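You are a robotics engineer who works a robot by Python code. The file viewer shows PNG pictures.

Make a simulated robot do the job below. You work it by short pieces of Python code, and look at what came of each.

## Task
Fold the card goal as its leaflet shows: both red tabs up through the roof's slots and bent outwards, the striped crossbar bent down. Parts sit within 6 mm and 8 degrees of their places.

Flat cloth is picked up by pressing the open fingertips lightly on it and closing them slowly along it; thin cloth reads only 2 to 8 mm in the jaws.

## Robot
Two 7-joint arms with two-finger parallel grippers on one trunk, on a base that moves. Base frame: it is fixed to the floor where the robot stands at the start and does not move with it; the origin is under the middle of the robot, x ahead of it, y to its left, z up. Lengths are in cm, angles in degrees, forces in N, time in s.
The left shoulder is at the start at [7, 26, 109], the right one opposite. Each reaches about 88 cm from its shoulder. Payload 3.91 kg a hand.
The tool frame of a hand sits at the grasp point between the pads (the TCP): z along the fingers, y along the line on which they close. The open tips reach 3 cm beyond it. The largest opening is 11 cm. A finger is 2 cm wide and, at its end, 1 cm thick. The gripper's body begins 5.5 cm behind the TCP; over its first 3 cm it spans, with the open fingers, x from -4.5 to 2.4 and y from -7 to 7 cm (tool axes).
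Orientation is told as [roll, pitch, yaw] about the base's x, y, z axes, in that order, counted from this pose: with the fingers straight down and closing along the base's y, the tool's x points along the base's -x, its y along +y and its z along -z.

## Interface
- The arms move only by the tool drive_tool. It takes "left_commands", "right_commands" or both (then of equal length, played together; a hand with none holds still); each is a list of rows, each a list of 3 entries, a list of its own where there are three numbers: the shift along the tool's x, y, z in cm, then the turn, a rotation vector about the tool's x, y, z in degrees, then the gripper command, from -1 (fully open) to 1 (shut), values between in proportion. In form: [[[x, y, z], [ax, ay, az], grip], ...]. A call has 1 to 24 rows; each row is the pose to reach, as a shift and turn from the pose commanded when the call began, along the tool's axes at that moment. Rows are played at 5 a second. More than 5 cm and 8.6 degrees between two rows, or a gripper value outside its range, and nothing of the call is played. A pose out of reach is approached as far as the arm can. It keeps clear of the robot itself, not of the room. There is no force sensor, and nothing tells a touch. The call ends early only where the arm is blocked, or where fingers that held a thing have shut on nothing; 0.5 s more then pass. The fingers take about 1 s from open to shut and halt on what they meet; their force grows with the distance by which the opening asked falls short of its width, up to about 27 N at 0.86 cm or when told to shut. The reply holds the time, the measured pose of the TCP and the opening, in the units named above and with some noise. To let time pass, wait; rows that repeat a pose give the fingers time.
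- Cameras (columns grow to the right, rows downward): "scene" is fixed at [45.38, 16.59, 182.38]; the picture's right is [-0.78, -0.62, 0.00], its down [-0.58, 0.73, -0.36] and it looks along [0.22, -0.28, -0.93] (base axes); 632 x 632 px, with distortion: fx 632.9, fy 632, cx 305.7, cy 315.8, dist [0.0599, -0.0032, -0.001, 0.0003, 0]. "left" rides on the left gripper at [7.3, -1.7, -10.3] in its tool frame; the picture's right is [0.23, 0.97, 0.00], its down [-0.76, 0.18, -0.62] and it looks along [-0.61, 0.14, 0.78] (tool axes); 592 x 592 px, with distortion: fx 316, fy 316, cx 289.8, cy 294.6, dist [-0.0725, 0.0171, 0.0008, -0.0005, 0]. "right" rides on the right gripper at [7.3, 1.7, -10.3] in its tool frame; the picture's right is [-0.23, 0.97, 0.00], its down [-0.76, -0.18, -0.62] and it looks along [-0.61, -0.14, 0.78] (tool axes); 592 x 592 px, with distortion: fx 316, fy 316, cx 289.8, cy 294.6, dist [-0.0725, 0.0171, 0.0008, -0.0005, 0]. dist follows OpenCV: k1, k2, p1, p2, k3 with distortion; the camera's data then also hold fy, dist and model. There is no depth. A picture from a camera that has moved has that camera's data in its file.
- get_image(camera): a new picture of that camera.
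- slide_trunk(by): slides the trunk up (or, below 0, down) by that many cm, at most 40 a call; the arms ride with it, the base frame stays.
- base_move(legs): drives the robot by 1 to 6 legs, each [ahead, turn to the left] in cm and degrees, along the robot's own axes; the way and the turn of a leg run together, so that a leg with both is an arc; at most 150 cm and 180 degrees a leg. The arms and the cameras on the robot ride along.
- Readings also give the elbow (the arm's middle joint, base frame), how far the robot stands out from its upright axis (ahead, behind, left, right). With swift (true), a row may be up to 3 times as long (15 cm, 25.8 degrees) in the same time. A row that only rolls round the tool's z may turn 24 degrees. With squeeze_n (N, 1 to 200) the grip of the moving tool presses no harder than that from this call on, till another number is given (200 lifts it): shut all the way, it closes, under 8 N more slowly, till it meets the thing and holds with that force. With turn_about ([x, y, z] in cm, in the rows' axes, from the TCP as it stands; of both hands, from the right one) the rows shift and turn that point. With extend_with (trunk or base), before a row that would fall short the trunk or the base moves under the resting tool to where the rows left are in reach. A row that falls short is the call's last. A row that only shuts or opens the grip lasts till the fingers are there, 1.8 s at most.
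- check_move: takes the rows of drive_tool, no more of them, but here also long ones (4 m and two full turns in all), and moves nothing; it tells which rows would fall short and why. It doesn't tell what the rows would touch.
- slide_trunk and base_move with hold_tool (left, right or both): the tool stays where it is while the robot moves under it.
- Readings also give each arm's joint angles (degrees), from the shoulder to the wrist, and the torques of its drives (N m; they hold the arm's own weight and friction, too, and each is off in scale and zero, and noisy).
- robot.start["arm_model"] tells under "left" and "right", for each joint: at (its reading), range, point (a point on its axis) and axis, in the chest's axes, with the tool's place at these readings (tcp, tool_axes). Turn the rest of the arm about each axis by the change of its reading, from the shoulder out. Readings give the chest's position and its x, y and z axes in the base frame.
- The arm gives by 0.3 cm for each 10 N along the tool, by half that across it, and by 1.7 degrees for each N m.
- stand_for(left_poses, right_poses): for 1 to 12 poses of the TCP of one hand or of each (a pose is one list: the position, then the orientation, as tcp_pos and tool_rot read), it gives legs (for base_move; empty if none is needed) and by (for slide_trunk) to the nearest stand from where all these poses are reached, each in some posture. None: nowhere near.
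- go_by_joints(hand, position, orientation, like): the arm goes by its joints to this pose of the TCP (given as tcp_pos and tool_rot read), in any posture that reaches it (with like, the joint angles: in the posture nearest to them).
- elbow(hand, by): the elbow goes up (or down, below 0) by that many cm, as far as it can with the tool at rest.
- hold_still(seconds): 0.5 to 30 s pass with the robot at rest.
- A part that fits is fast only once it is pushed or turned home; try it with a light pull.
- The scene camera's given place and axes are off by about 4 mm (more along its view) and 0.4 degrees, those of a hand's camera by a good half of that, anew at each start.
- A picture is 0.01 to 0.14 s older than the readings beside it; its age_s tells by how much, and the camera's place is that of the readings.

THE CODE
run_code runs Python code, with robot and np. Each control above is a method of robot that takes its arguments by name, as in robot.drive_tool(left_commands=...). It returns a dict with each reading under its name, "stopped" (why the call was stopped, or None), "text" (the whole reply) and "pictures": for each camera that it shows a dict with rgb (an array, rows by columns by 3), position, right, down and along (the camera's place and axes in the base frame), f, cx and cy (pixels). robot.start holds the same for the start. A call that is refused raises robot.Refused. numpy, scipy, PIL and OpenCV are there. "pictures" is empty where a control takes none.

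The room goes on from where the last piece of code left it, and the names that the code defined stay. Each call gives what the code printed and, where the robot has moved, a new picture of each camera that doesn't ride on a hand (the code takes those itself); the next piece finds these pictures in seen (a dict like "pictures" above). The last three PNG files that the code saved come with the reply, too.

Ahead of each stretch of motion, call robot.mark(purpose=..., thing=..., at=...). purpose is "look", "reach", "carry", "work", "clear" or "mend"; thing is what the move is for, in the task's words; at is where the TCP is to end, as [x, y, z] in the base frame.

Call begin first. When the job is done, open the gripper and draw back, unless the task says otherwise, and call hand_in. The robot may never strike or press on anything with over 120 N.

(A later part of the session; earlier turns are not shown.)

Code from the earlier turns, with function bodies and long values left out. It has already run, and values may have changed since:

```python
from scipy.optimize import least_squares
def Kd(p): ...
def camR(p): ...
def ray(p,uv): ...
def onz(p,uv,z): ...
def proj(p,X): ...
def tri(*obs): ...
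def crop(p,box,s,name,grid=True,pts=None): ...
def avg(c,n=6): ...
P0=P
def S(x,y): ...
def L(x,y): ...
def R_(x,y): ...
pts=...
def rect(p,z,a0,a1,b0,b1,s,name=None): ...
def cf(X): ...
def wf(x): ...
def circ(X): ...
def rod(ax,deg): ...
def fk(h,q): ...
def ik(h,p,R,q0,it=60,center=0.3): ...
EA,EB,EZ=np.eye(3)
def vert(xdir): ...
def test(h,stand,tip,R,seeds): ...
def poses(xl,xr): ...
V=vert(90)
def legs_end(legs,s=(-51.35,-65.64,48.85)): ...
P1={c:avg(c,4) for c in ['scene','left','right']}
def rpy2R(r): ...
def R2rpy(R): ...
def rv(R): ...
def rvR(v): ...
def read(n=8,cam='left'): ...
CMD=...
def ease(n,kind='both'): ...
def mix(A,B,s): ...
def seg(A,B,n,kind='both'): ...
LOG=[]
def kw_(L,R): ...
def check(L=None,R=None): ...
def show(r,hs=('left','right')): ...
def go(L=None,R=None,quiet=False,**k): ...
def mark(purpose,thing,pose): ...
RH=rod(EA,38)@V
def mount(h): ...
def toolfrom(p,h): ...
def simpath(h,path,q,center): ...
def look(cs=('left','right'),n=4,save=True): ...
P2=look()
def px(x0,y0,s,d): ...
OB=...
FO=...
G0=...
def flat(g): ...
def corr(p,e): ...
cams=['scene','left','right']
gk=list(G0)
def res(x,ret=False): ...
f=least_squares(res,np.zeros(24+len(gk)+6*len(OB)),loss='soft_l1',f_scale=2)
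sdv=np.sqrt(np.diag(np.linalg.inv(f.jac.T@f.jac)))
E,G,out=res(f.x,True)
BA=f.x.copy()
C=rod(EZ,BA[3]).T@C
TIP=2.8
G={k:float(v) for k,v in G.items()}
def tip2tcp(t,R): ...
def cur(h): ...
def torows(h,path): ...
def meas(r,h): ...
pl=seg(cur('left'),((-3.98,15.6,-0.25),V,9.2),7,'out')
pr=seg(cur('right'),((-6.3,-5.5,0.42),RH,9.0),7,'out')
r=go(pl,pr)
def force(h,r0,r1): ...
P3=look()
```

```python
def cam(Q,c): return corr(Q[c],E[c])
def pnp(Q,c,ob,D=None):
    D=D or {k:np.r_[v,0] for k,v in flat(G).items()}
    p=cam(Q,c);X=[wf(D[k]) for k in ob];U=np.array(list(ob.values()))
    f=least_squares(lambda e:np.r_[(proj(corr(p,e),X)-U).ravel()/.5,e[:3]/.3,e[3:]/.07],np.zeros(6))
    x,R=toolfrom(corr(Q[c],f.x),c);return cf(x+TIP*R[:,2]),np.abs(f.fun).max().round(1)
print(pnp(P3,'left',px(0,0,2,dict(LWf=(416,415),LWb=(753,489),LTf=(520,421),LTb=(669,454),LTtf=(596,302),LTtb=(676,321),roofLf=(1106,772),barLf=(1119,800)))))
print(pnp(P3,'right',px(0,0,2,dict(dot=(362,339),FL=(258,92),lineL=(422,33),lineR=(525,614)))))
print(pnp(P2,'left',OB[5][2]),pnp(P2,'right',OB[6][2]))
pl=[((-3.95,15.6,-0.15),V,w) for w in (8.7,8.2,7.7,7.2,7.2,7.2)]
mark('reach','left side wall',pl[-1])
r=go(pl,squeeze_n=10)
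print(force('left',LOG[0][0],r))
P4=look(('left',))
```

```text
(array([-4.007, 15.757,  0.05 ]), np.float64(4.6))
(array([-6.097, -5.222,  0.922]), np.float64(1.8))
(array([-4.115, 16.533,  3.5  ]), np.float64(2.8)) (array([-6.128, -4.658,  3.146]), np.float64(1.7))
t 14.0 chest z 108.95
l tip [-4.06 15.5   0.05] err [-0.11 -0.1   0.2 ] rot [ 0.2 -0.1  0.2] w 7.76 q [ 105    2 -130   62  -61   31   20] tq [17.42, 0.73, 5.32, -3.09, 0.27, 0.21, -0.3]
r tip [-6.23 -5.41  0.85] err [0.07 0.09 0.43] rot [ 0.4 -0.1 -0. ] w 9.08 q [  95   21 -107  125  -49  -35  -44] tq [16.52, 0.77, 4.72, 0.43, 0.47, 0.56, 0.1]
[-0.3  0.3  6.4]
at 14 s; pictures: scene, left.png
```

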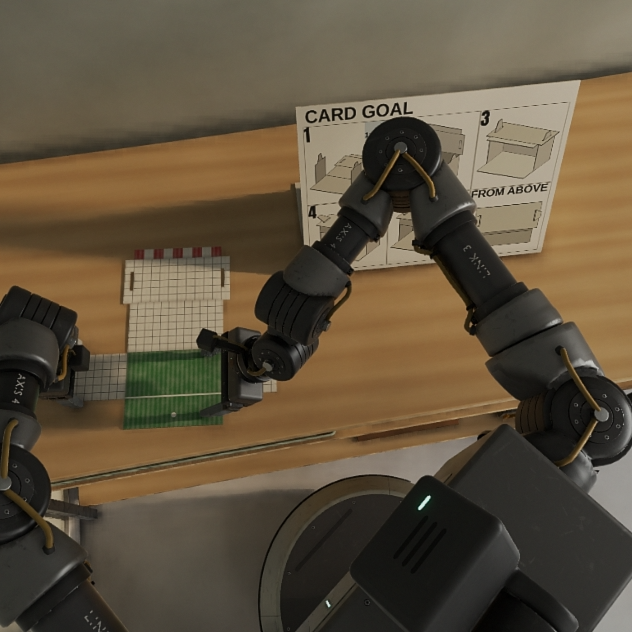

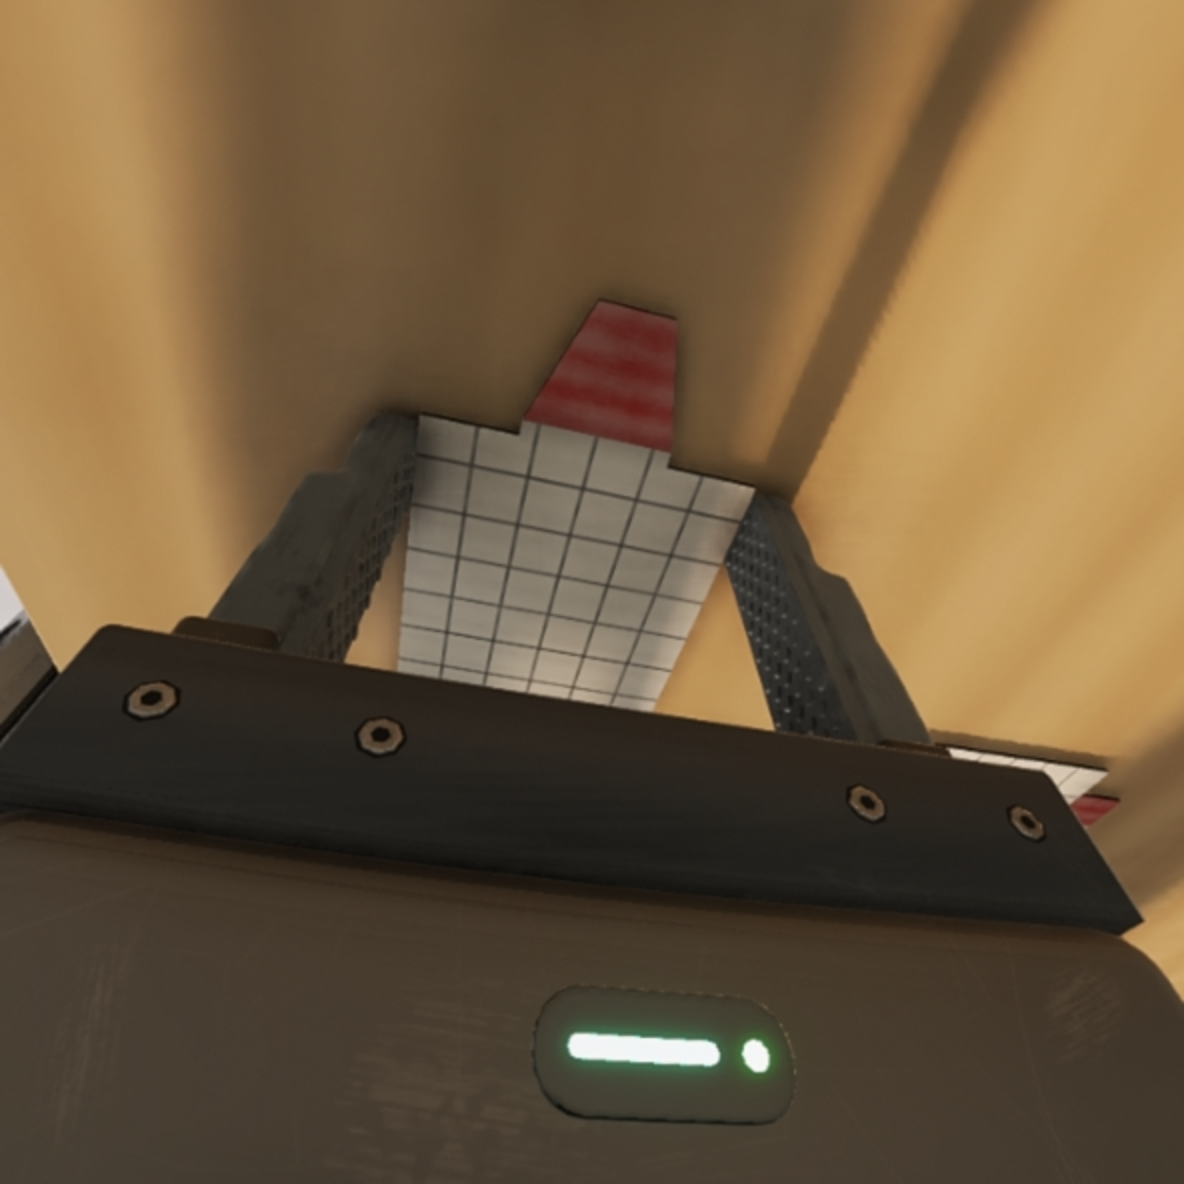

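```python
HLp=np.array([0,7.96,0.0]);t0=np.array([-3.95,15.62,0.03])
def arcL(th,lean,w): return (HLp+rod(EA,th)@(t0-HLp),rod(EA,lean)@V,w)
ths=44*ease(11)
pl=[arcL(t,t if t<28 else 28+(t-28)*10/16,7.2) for t in ths]
check(pl)
o=simpath('left',pl,r['left_joint angles'],0.3)[-1];o2=simpath('right',[cur('right')],r['right_joint angles'],0)[-1]
print(o[0].round(),o[2][3:].round(1),o2[2][3:].round(1))
if robot.check_move(**kw_(pl,None)[0])['text'].startswith('every') and np.linalg.norm(o[2][4]-o2[2][4])>14.5:
    mark('work','left side wall',pl[-1]);r=go(pl);print(force('left',LOG[0][0],r));P5=look()
```

```text
every row is in reach
[ 112.  -13. -132.   79.  -76.    4.   44.] [[-23.    1.8  40.8]
 [ -4.3  -5.2  28.5]
 [ -4.   -0.1  22.7]
 [ -4.    3.3  18.3]] [[ 13.6 -35.5  31. ]
 [ -3.2 -20.5  24.7]
 [ -6.3 -19.   17.8]
 [ -6.3 -15.7  13.4]]
t 16.7 chest z 108.95
l tip [-4.16 13.47  5.41] err [-0.21  0.02  0.07] rot [ 0.1 -0.2 -0. ] w 7.76 q [ 112  -13 -132   80  -76    4   45] tq [17.3, 1.54, 5.24, -3.04, -0.61, 0.19, -0.28]
r tip [-6.24 -5.41  0.85] err [0.06 0.09 0.43] rot [0.3 0.  0.1] w 9.08 q [  95   21 -107  125  -49  -35  -44] tq [16.51, 0.86, 4.0, 0.33, 0.44, 0.29, 0.06]
[ 2.2 -1.4  6.4]
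at 17 s; pictures: scene, left.png, right.png
```

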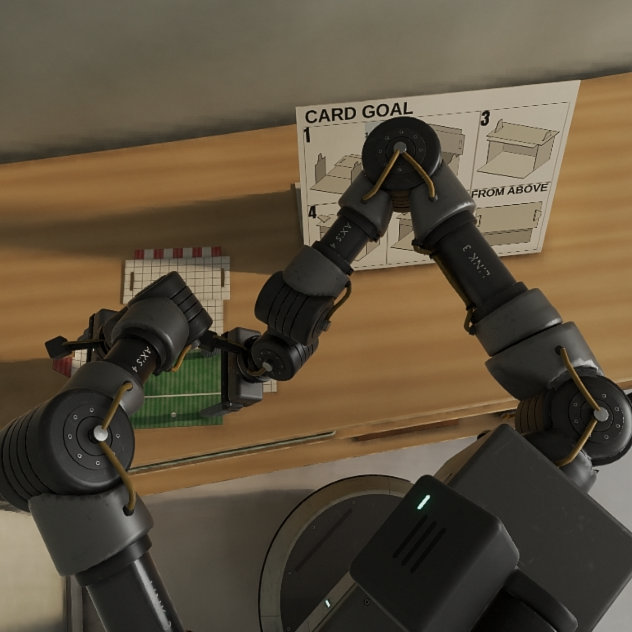

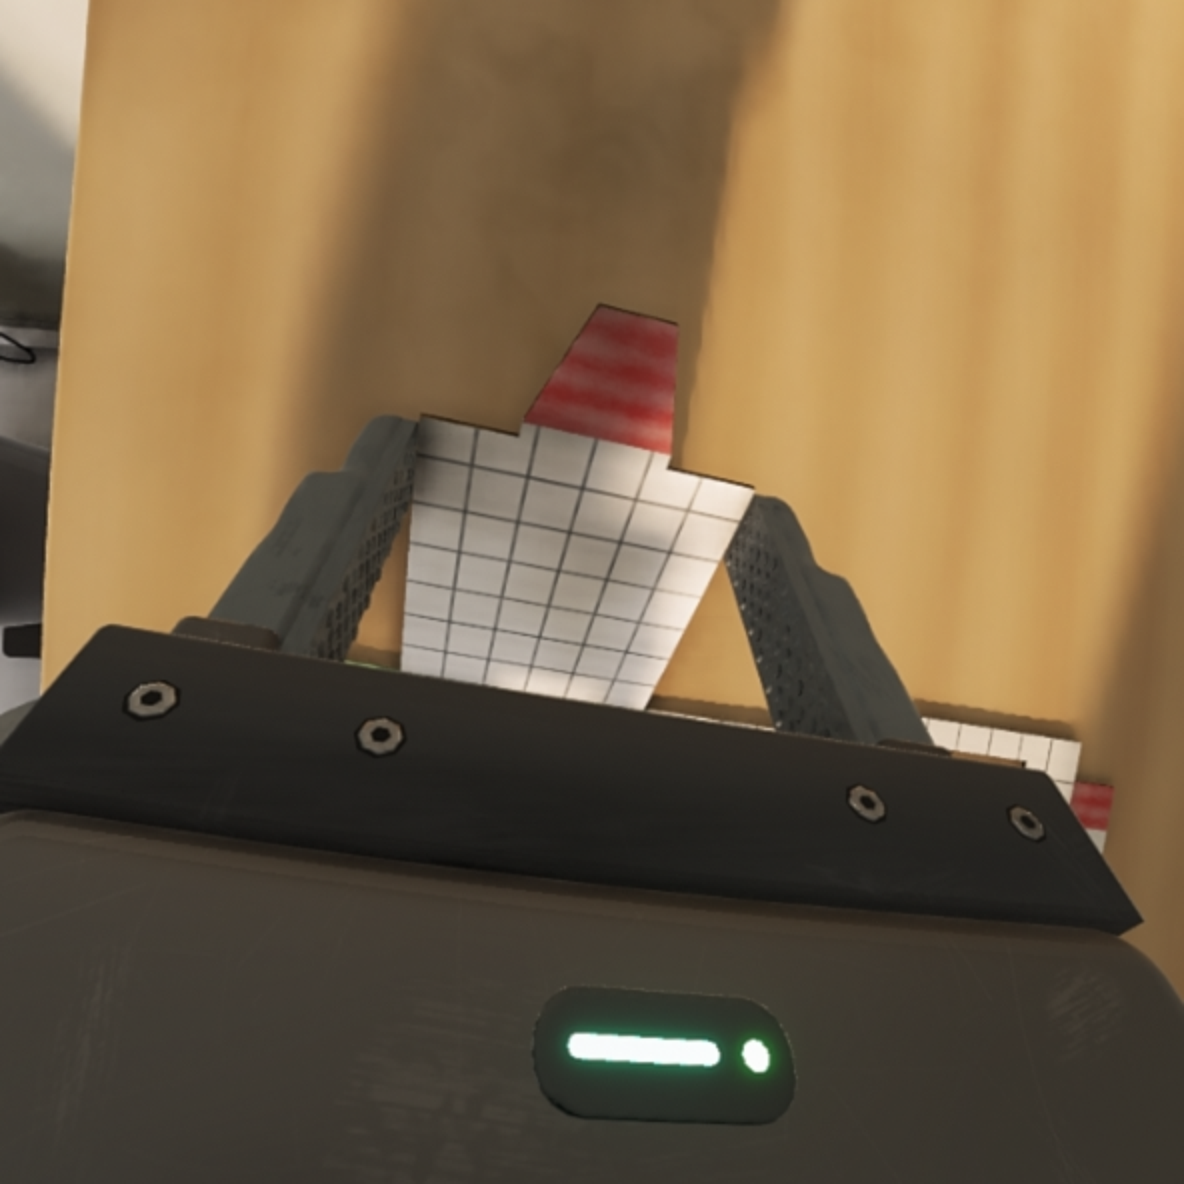

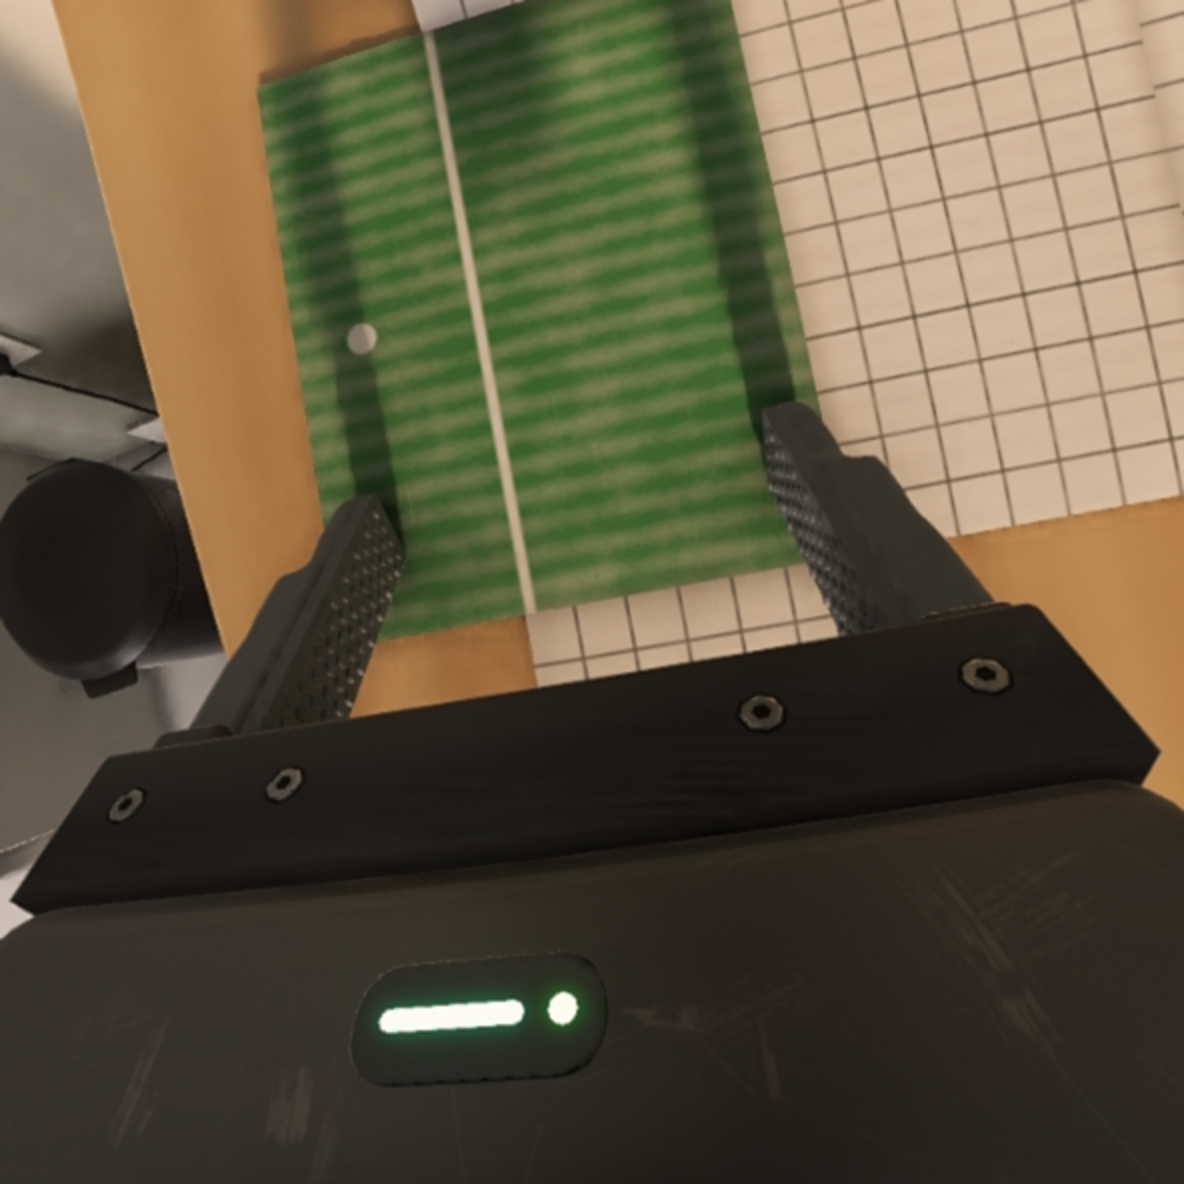

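```python
c=cur('left');A=(c[0],c[1],9.0);Bp=((-3.88,17.4,2.4),rod(EA,-4)@V,9.0)
pl=[A,A]+seg(A,Bp,7)
check(pl)
mark('reach','left side wall',pl[-1]);r=go(pl);P6=look(('left',))
```

```text
every row is in reach
t 19.1 chest z 108.95
l tip [-4.01 17.39  2.38] err [-0.13 -0.01 -0.02] rot [ 0.  -0.2  0.1] w 9.04 q [ 105    2 -130   54  -64   39   13] tq [20.95, 1.02, 4.81, -3.56, 0.37, 0.44, -0.29]
r tip [-6.25 -5.32  0.79] err [0.05 0.18 0.37] rot [0.3 0.  0.1] w 9.08 q [  95   21 -107  125  -49  -35  -44] tq [16.3, 0.83, 4.24, -0.37, 0.49, 0.3, -0.02]
at 19 s; pictures: scene, left.png
```

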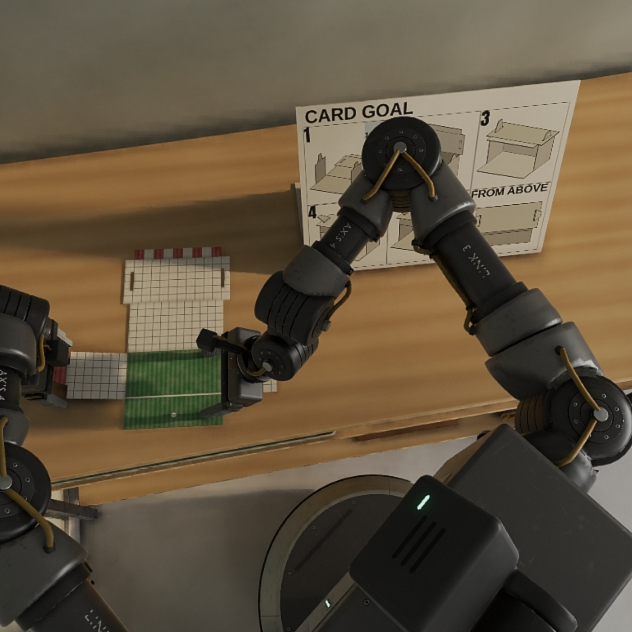

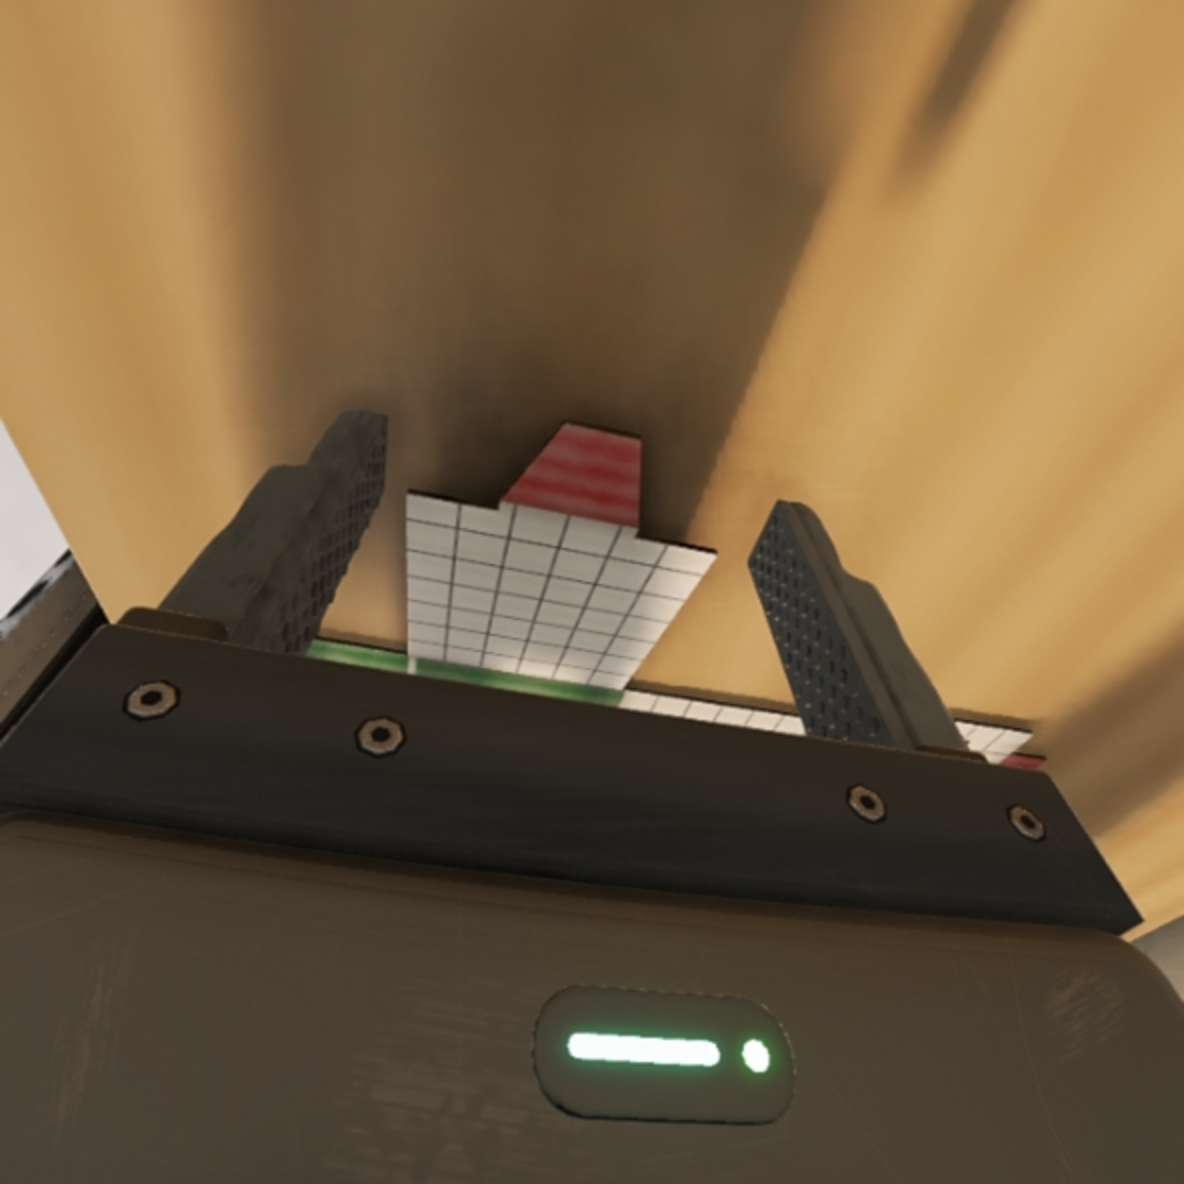

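```python
TH=0.15
def model(an,side=0):
    # side 0: printed (inner) face, 1: the other face; hinges at mid thickness
    F=flat(G);D={};hz=-TH/2
    a=dict(L=0,R=0,B=0,roof=0,bar=0,tL=0,tR=0);a.update(an)
    def ab(X,p,ax,d): p=np.array(p,float);return p+rod(ax,d)@(X-p)
    F.update({'LWf0':(-G['wf'],G['w']),'RWf0':(-G['wf'],-G['w']),'LWb0':(-G['wb'],G['w']),'RWb0':(-G['wb'],-G['w'])})
    for k,v in F.items():
        X=np.array([v[0],v[1],-TH*side])
        if k[0] in 'LR':
            s=1 if k[0]=='L' else -1
            if k[1:3]=='Tt': X=ab(X,(0,s*(G['w']+G['nk']),hz),EA,-s*a['t'+k[0]])
            X=ab(X,(0,s*G['w'],hz),EA,s*a[k[0]])
        elif k[:4] in('roof','back') or k[0]=='s' or k[:3]=='bar':
            if k[:3]=='bar' and k[-1]=='f': X=ab(X,(G['B']+G['rd'],0,hz),EB,-a['bar'])
            if k[:4]!='back': X=ab(X,(G['B'],0,hz),EB,-a['roof'])
            X=ab(X,(0,0,hz),EB,-a['B'])
        D[k]=X
    return D
def both(an):
    D=model(an);D.update({k+"'":v for k,v in model(an,1).items()});return D
def fit(obs,an,free,pose=False,sp=.1):
    n=len(free)
    def rs(x):
        D=both(dict(an,**dict(zip(free,x[:n]))));o=[];q=x[n:n+3];Rz=rod(EZ,q[2])
        for i,(Q,c,ob) in enumerate(obs):
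            e=x[n+3+6*i:n+9+6*i]
            o+=[(proj(corr(cam(Q,c),e),[wf(Rz@D[k]+[q[0],q[1],0]) for k in ob])-np.array(list(ob.values()))).ravel()/.5,e[:3]/(sp if c!='scene' else .02),e[3:]/(.08 if c!='scene' else .01)]
        return np.concatenate(o+[q/(3 if pose else .01)])
    f=least_squares(rs,np.r_[[an.get(k,0) for k in free],np.zeros(3+6*len(obs))])
    s=np.sqrt(np.diag(np.linalg.inv(f.jac.T@f.jac)))
    print({k:(round(float(f.x[i]),1),round(float(s[i]),1)) for i,k in enumerate(free)},'pose',f.x[n:n+3].round(2),'rms',np.sqrt((f.fun**2).mean()).round(2),'cam shift',[(C@camR(o[0][o[1]]).T@f.x[n+3+6*i:n+6+6*i]).round(2) for i,o in enumerate(obs)])
    return f
f=fit([(P6,'left',px(0,0,2,dict(LWf=(407,492),LWb=(717,553),LTf=(500,501),LTb=(640,528),LTtf=(566,424),LTtb=(642,439),lineL=(408,655),BL=(624,690),roofLf=(1033,733))))],dict(L=20),['L'])
f=fit([(P5,'left',px(0,0,2,dict(LWf=(421,416),LWb=(754,489),LTf=(523,423),LTb=(671,456),LTtf=(600,306),LTtb=(678,325),roofLf=(1081,742),barLf=(1113,786))))],dict(L=44),['L'])
```

```text
{'L': (15.0, 0.2)} pose [ 0. -0. -0.] rms 1.18 cam shift [array([-0.06,  0.06, -0.05])]
{'L': (42.9, 0.3)} pose [ 0. -0.  0.] rms 1.19 cam shift [array([-0.06,  0.03,  0.05])]
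at 19 s; pictures: none, as the robot has not moved
```

```python
def pushpose(s,th,lean_out,ov,a,w=4.8,gap=0.0):
    # s=+1 left wall, -1 right wall
    R=rod(EA,-s*lean_out)@V;d=R[:,2];out=s*R[:,0]
    hp=np.array([a,s*G['w'],-TH/2]);Rw=rod(EA,s*th)
    def wp(rad): return hp+Rw@np.array([0,s*rad,-TH/2])
    cpt=wp(G['H'])+ov*d if th<90-lean_out else wp(G['H']-ov)
    return (cpt+(1.0+gap)*out,R,w)
c=cur('left');A=pushpose(1,15,4,1.65,-3.88,gap=0.35);print(A[0])
pl=[mix(c,(A[0],A[1],9.0),.5),(A[0],A[1],7.6),(A[0],A[1],5.8),A,pushpose(1,15,4,1.65,-3.88,gap=0.1)]
pl+=[pushpose(1,t,4,1.65,-3.88) for t in 15+(113-15)*ease(17)]
print(pl[-1][0]);check(pl)
mark('work','left side wall',pl[-1]);r=go(pl);P7=look(('left','right','scene'))
```

```text
[-3.88  17.762  0.405]
[-3.88   6.206  6.519]
every row is in reach
t 26.7 chest z 108.95
l tip [-4.14  6.24  6.4 ] err [-0.26  0.04 -0.12] rot [ 0.  -0.1  0.1] w 4.71 q [ 110    3 -116   74  -69   29   30] tq [17.9, 0.61, 7.25, -2.68, 0.19, 0.33, -0.2]
r tip [-6.26 -5.34  0.79] err [0.04 0.16 0.37] rot [0.3 0.  0.2] w 9.08 q [  95   21 -107  125  -49  -35  -44] tq [16.45, 1.34, 4.14, -0.31, 0.45, 0.22, 0.07]
at 27 s; pictures: scene, left.png, right.png, scene.png
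```

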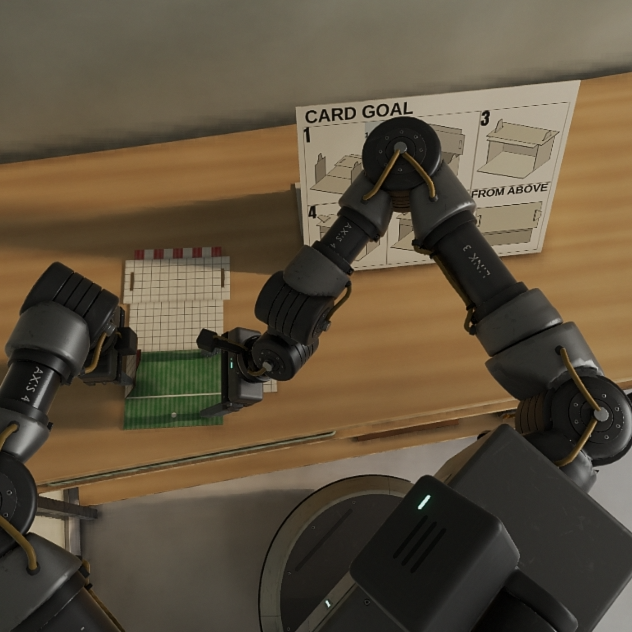

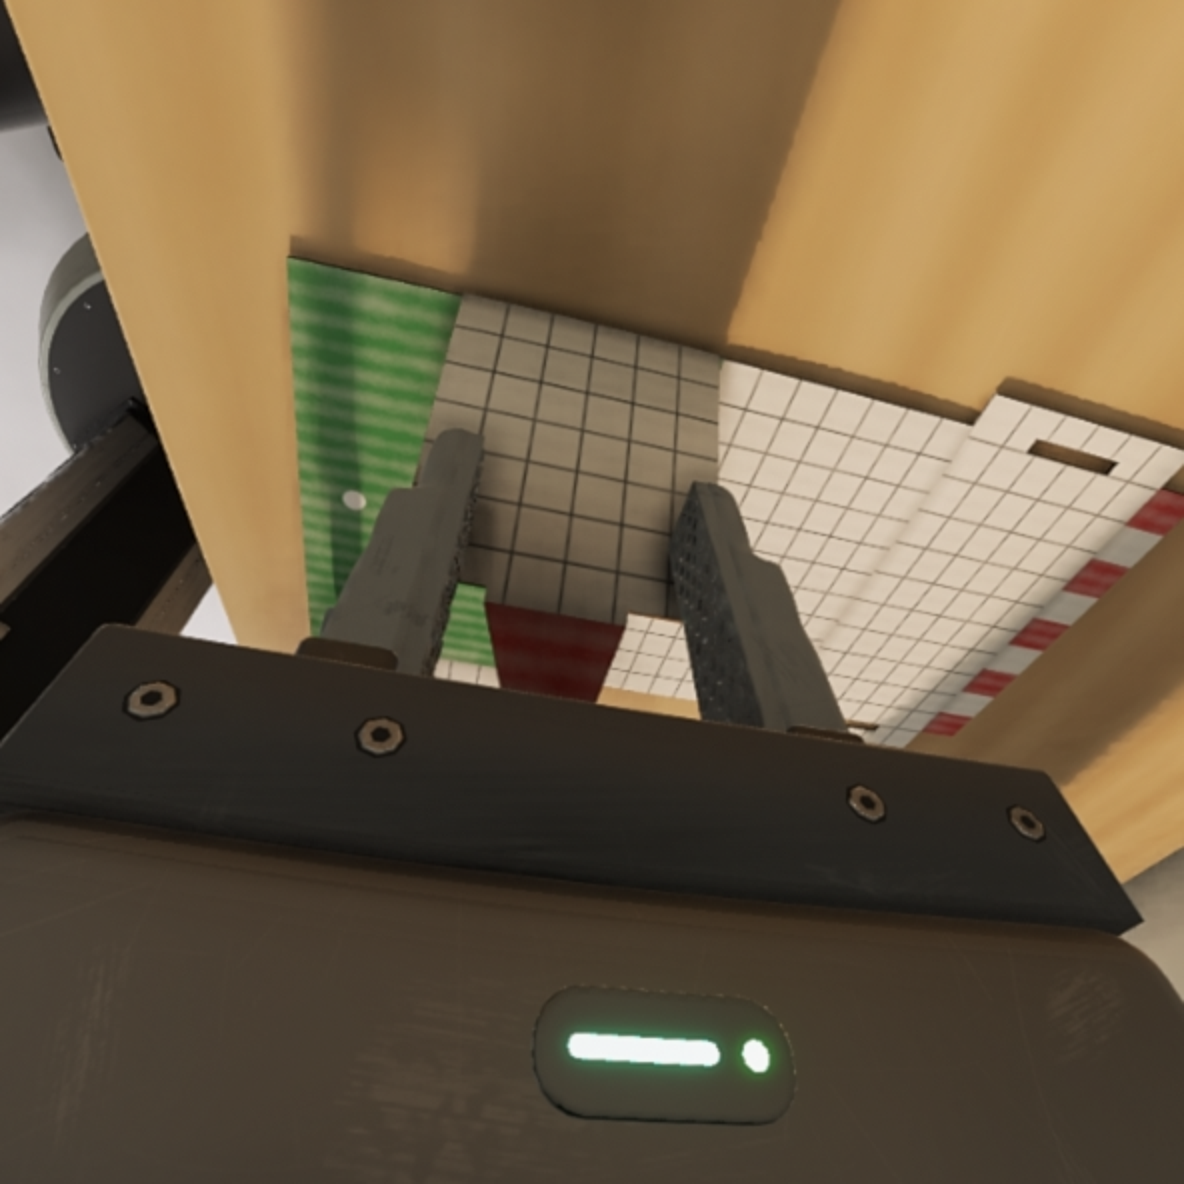

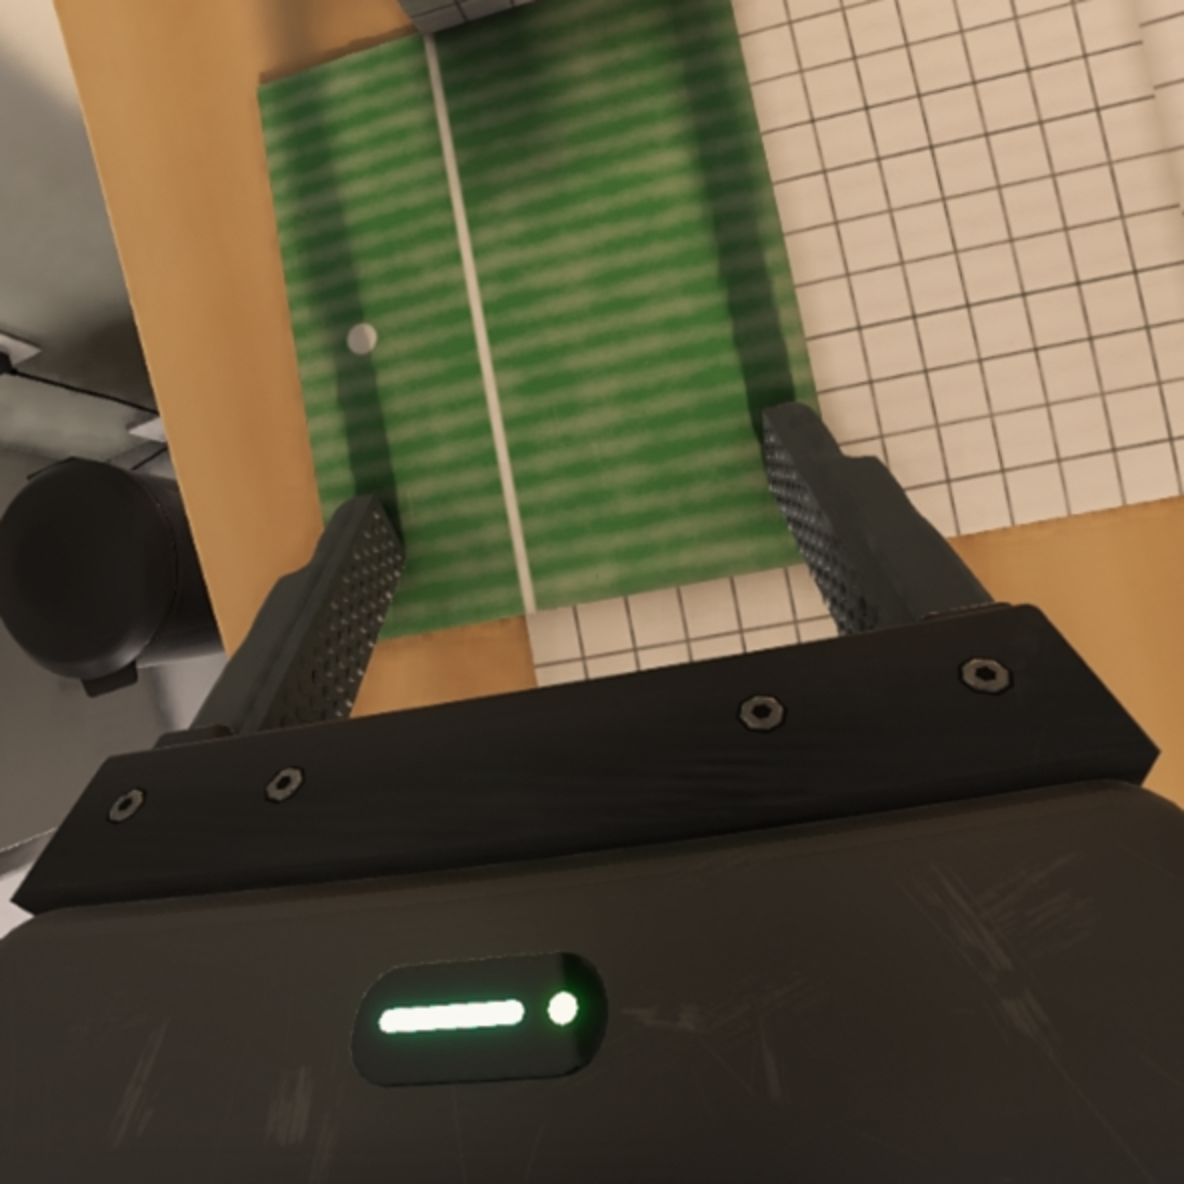

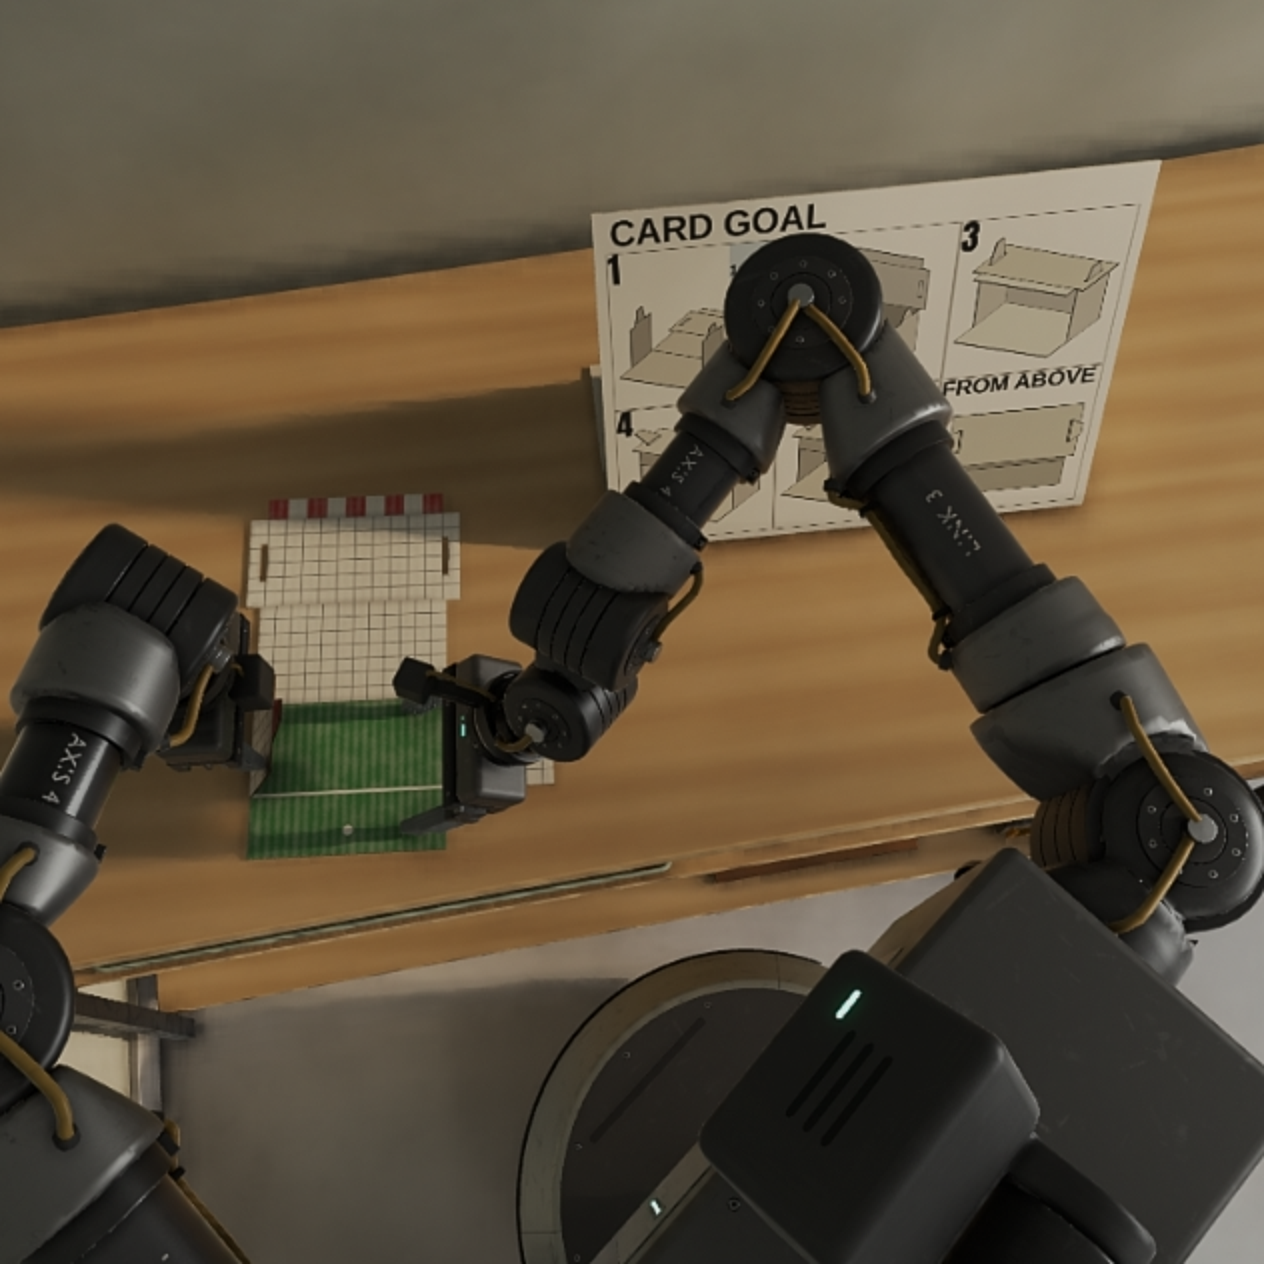

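```python
f=fit([(P7,'left',px(0,0,2,{"LTf'":(485,603),"LTb'":(625,625),'FL':(288,257),'dot':(354,500),'BL':(722,360),'roofLn':(999,395),'backL':(974,426)}))],dict(L=113),['L'])
pl=[pushpose(1,t,4,1.65,-3.88) for t in 113+(77-113)*ease(6)]
mark('work','left side wall',pl[-1]);r=go(pl);P8=look(('left','scene'),n=3,save=False)
crop(P8['left'],(100,130,592,400),3,'a.png');crop(P8['scene'],(60,300,240,440),6,'b.png')
```

```text
{'L': (114.3, 0.4)} pose [-0. -0. -0.] rms 1.32 cam shift [array([ 0.07,  0.12, -0.13])]
t 28.3 chest z 108.95
l tip [-4.17 10.88  6.89] err [-0.29 -0.02  0.07] rot [-0.1 -0.1  0.1] w 4.71 q [ 110    3 -120   66  -69   34   21] tq [19.03, 1.21, 5.82, -3.06, 0.28, 0.26, -0.24]
r tip [-6.26 -5.34  0.79] err [0.04 0.16 0.37] rot [0.3 0.  0.2] w 9.08 q [  95   21 -107  125  -49  -35  -44] tq [16.49, 0.78, 4.44, -0.31, 0.45, 0.27, 0.02]
at 28 s; pictures: scene, a.png, b.png
```

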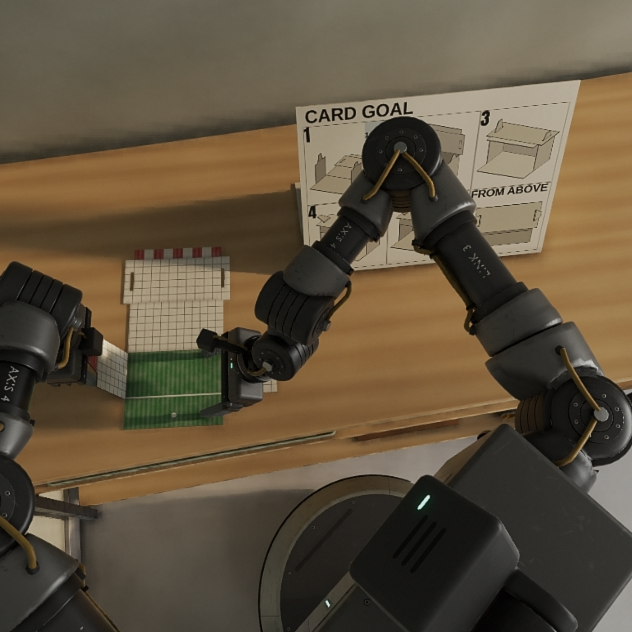

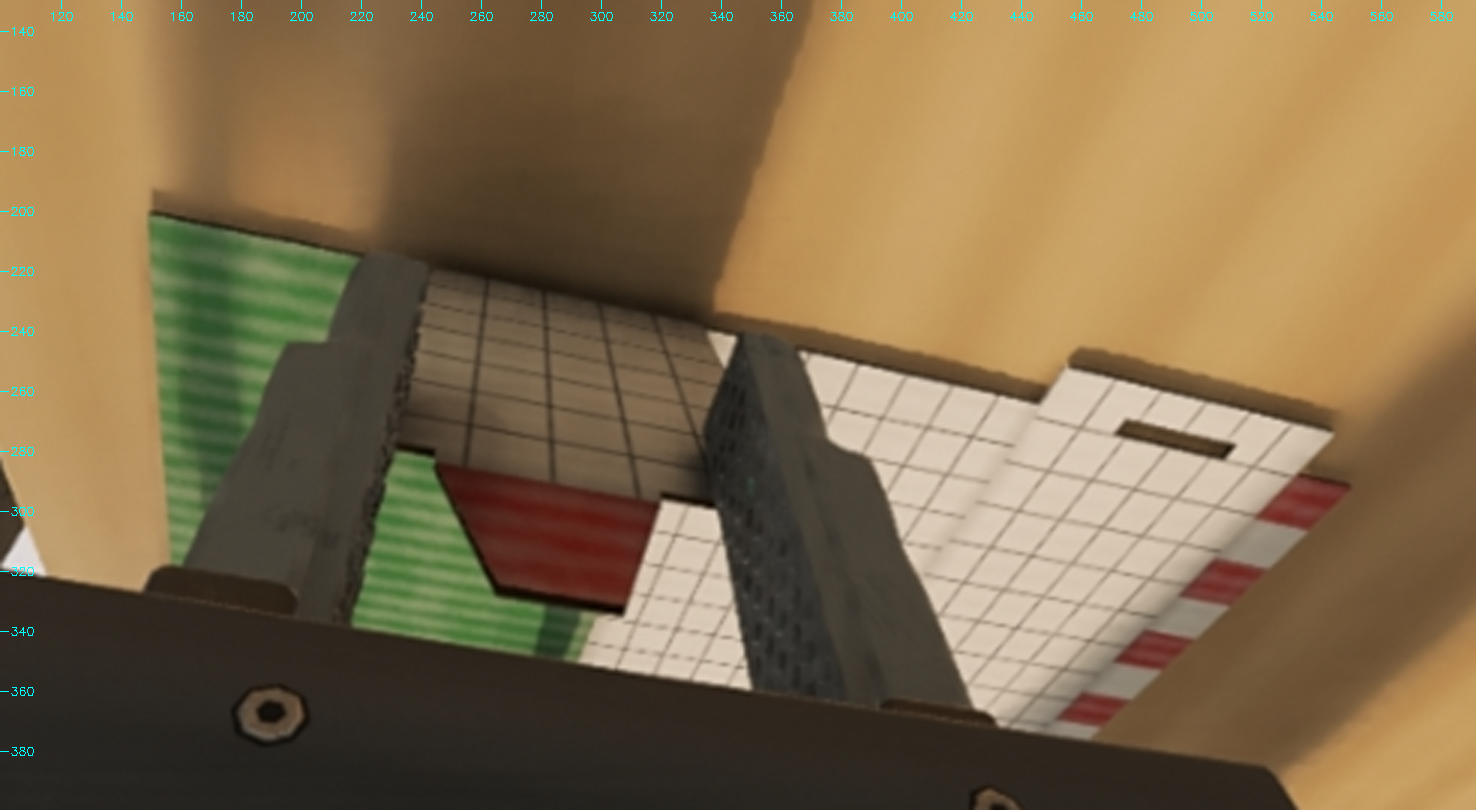

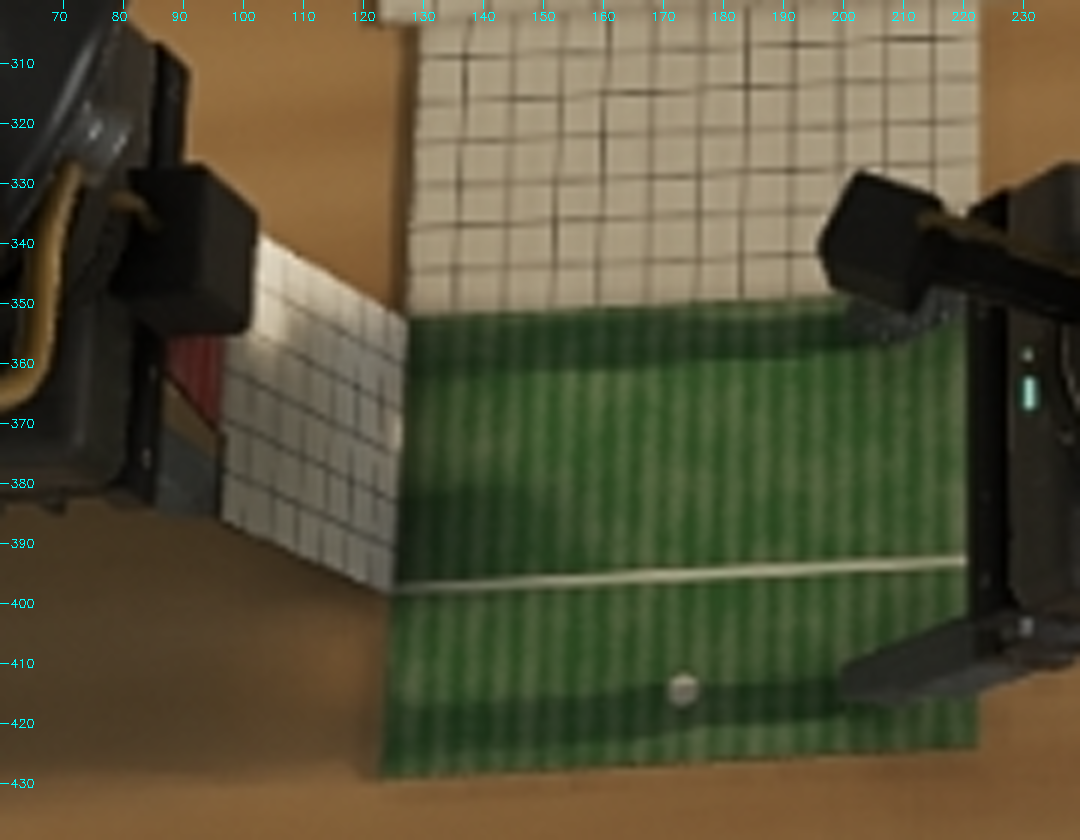

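```python
oL=(P8,'left',px(100,130,3,{"LTf'":(434,462),"LTb'":(660,502),"LTtf'":(494,587),"LTtb'":(624,607),"LTtf":(497,596),"LTtb":(623,615),'FL':(149,213),'BL':(708,331),'roofLn':(1068,366),'backL':(1041,403),'roofLf':(1334,433),'barLf':(1351,486)}))
oS=(P8,'scene',px(60,300,6,dict(LWf=(221,519),LTf=(222,434),lineL=(391,594),BL=(408,318),FL=(380,779),FR=(978,747),dot=(683,690))))
fit([oL],dict(L=80),['L'],pose=True);fit([oS],dict(L=80),['L'],pose=True);f=fit([oL,oS],dict(L=80),['L','tL'],pose=True)
Q=look(('left',),n=3,save=False);print(np.abs(Q['left']['rgb'].astype(int)-P8['left']['rgb'])[280:340,240:320].mean())
```

```text
{'L': (77.0, 0.1)} pose [ 0.   -0.03 -0.01] rms 1.23 cam shift [array([-0.  , -0.  , -0.14])]
{'L': (76.9, 0.4)} pose [-0.12 -0.08 -0.02] rms 0.45 cam shift [array([ 0., -0.,  0.])]
{'L': (76.9, 0.2), 'tL': (-0.2, 0.5)} pose [-0.1  -0.07 -0.02] rms 1.03 cam shift [array([-0.1 , -0.04, -0.14]), array([0., 0., 0.])]
4.558611111111111
at 28 s; pictures: none, as the robot has not moved
```

```python
pl=[pushpose(1,t,4,1.65,-3.8) for t in 77+(50-77)*ease(5)]
mark('work','left side wall',pl[-1]);r=go(pl);P9=look(('left','scene'),n=3,save=False)
crop(P9['left'],(100,160,592,400),3,'a.png');crop(P9['scene'],(60,300,240,440),6,'b.png')
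```

```text
t 29.6 chest z 108.95
l tip [-4.04 14.54  4.89] err [-0.24 -0.05 -0.05] rot [-0.1 -0.1  0.1] w 4.71 q [ 108    3 -125   59  -68   36   15] tq [20.14, 1.47, 5.04, -3.42, 0.22, 0.2, -0.36]
r tip [-6.26 -5.34  0.79] err [0.04 0.16 0.37] rot [0.3 0.  0.2] w 9.08 q [  95   21 -107  125  -49  -35  -44] tq [17.01, 0.89, 4.41, -0.06, 0.45, 0.25, 0.08]
at 30 s; pictures: scene, a.png, b.png
```

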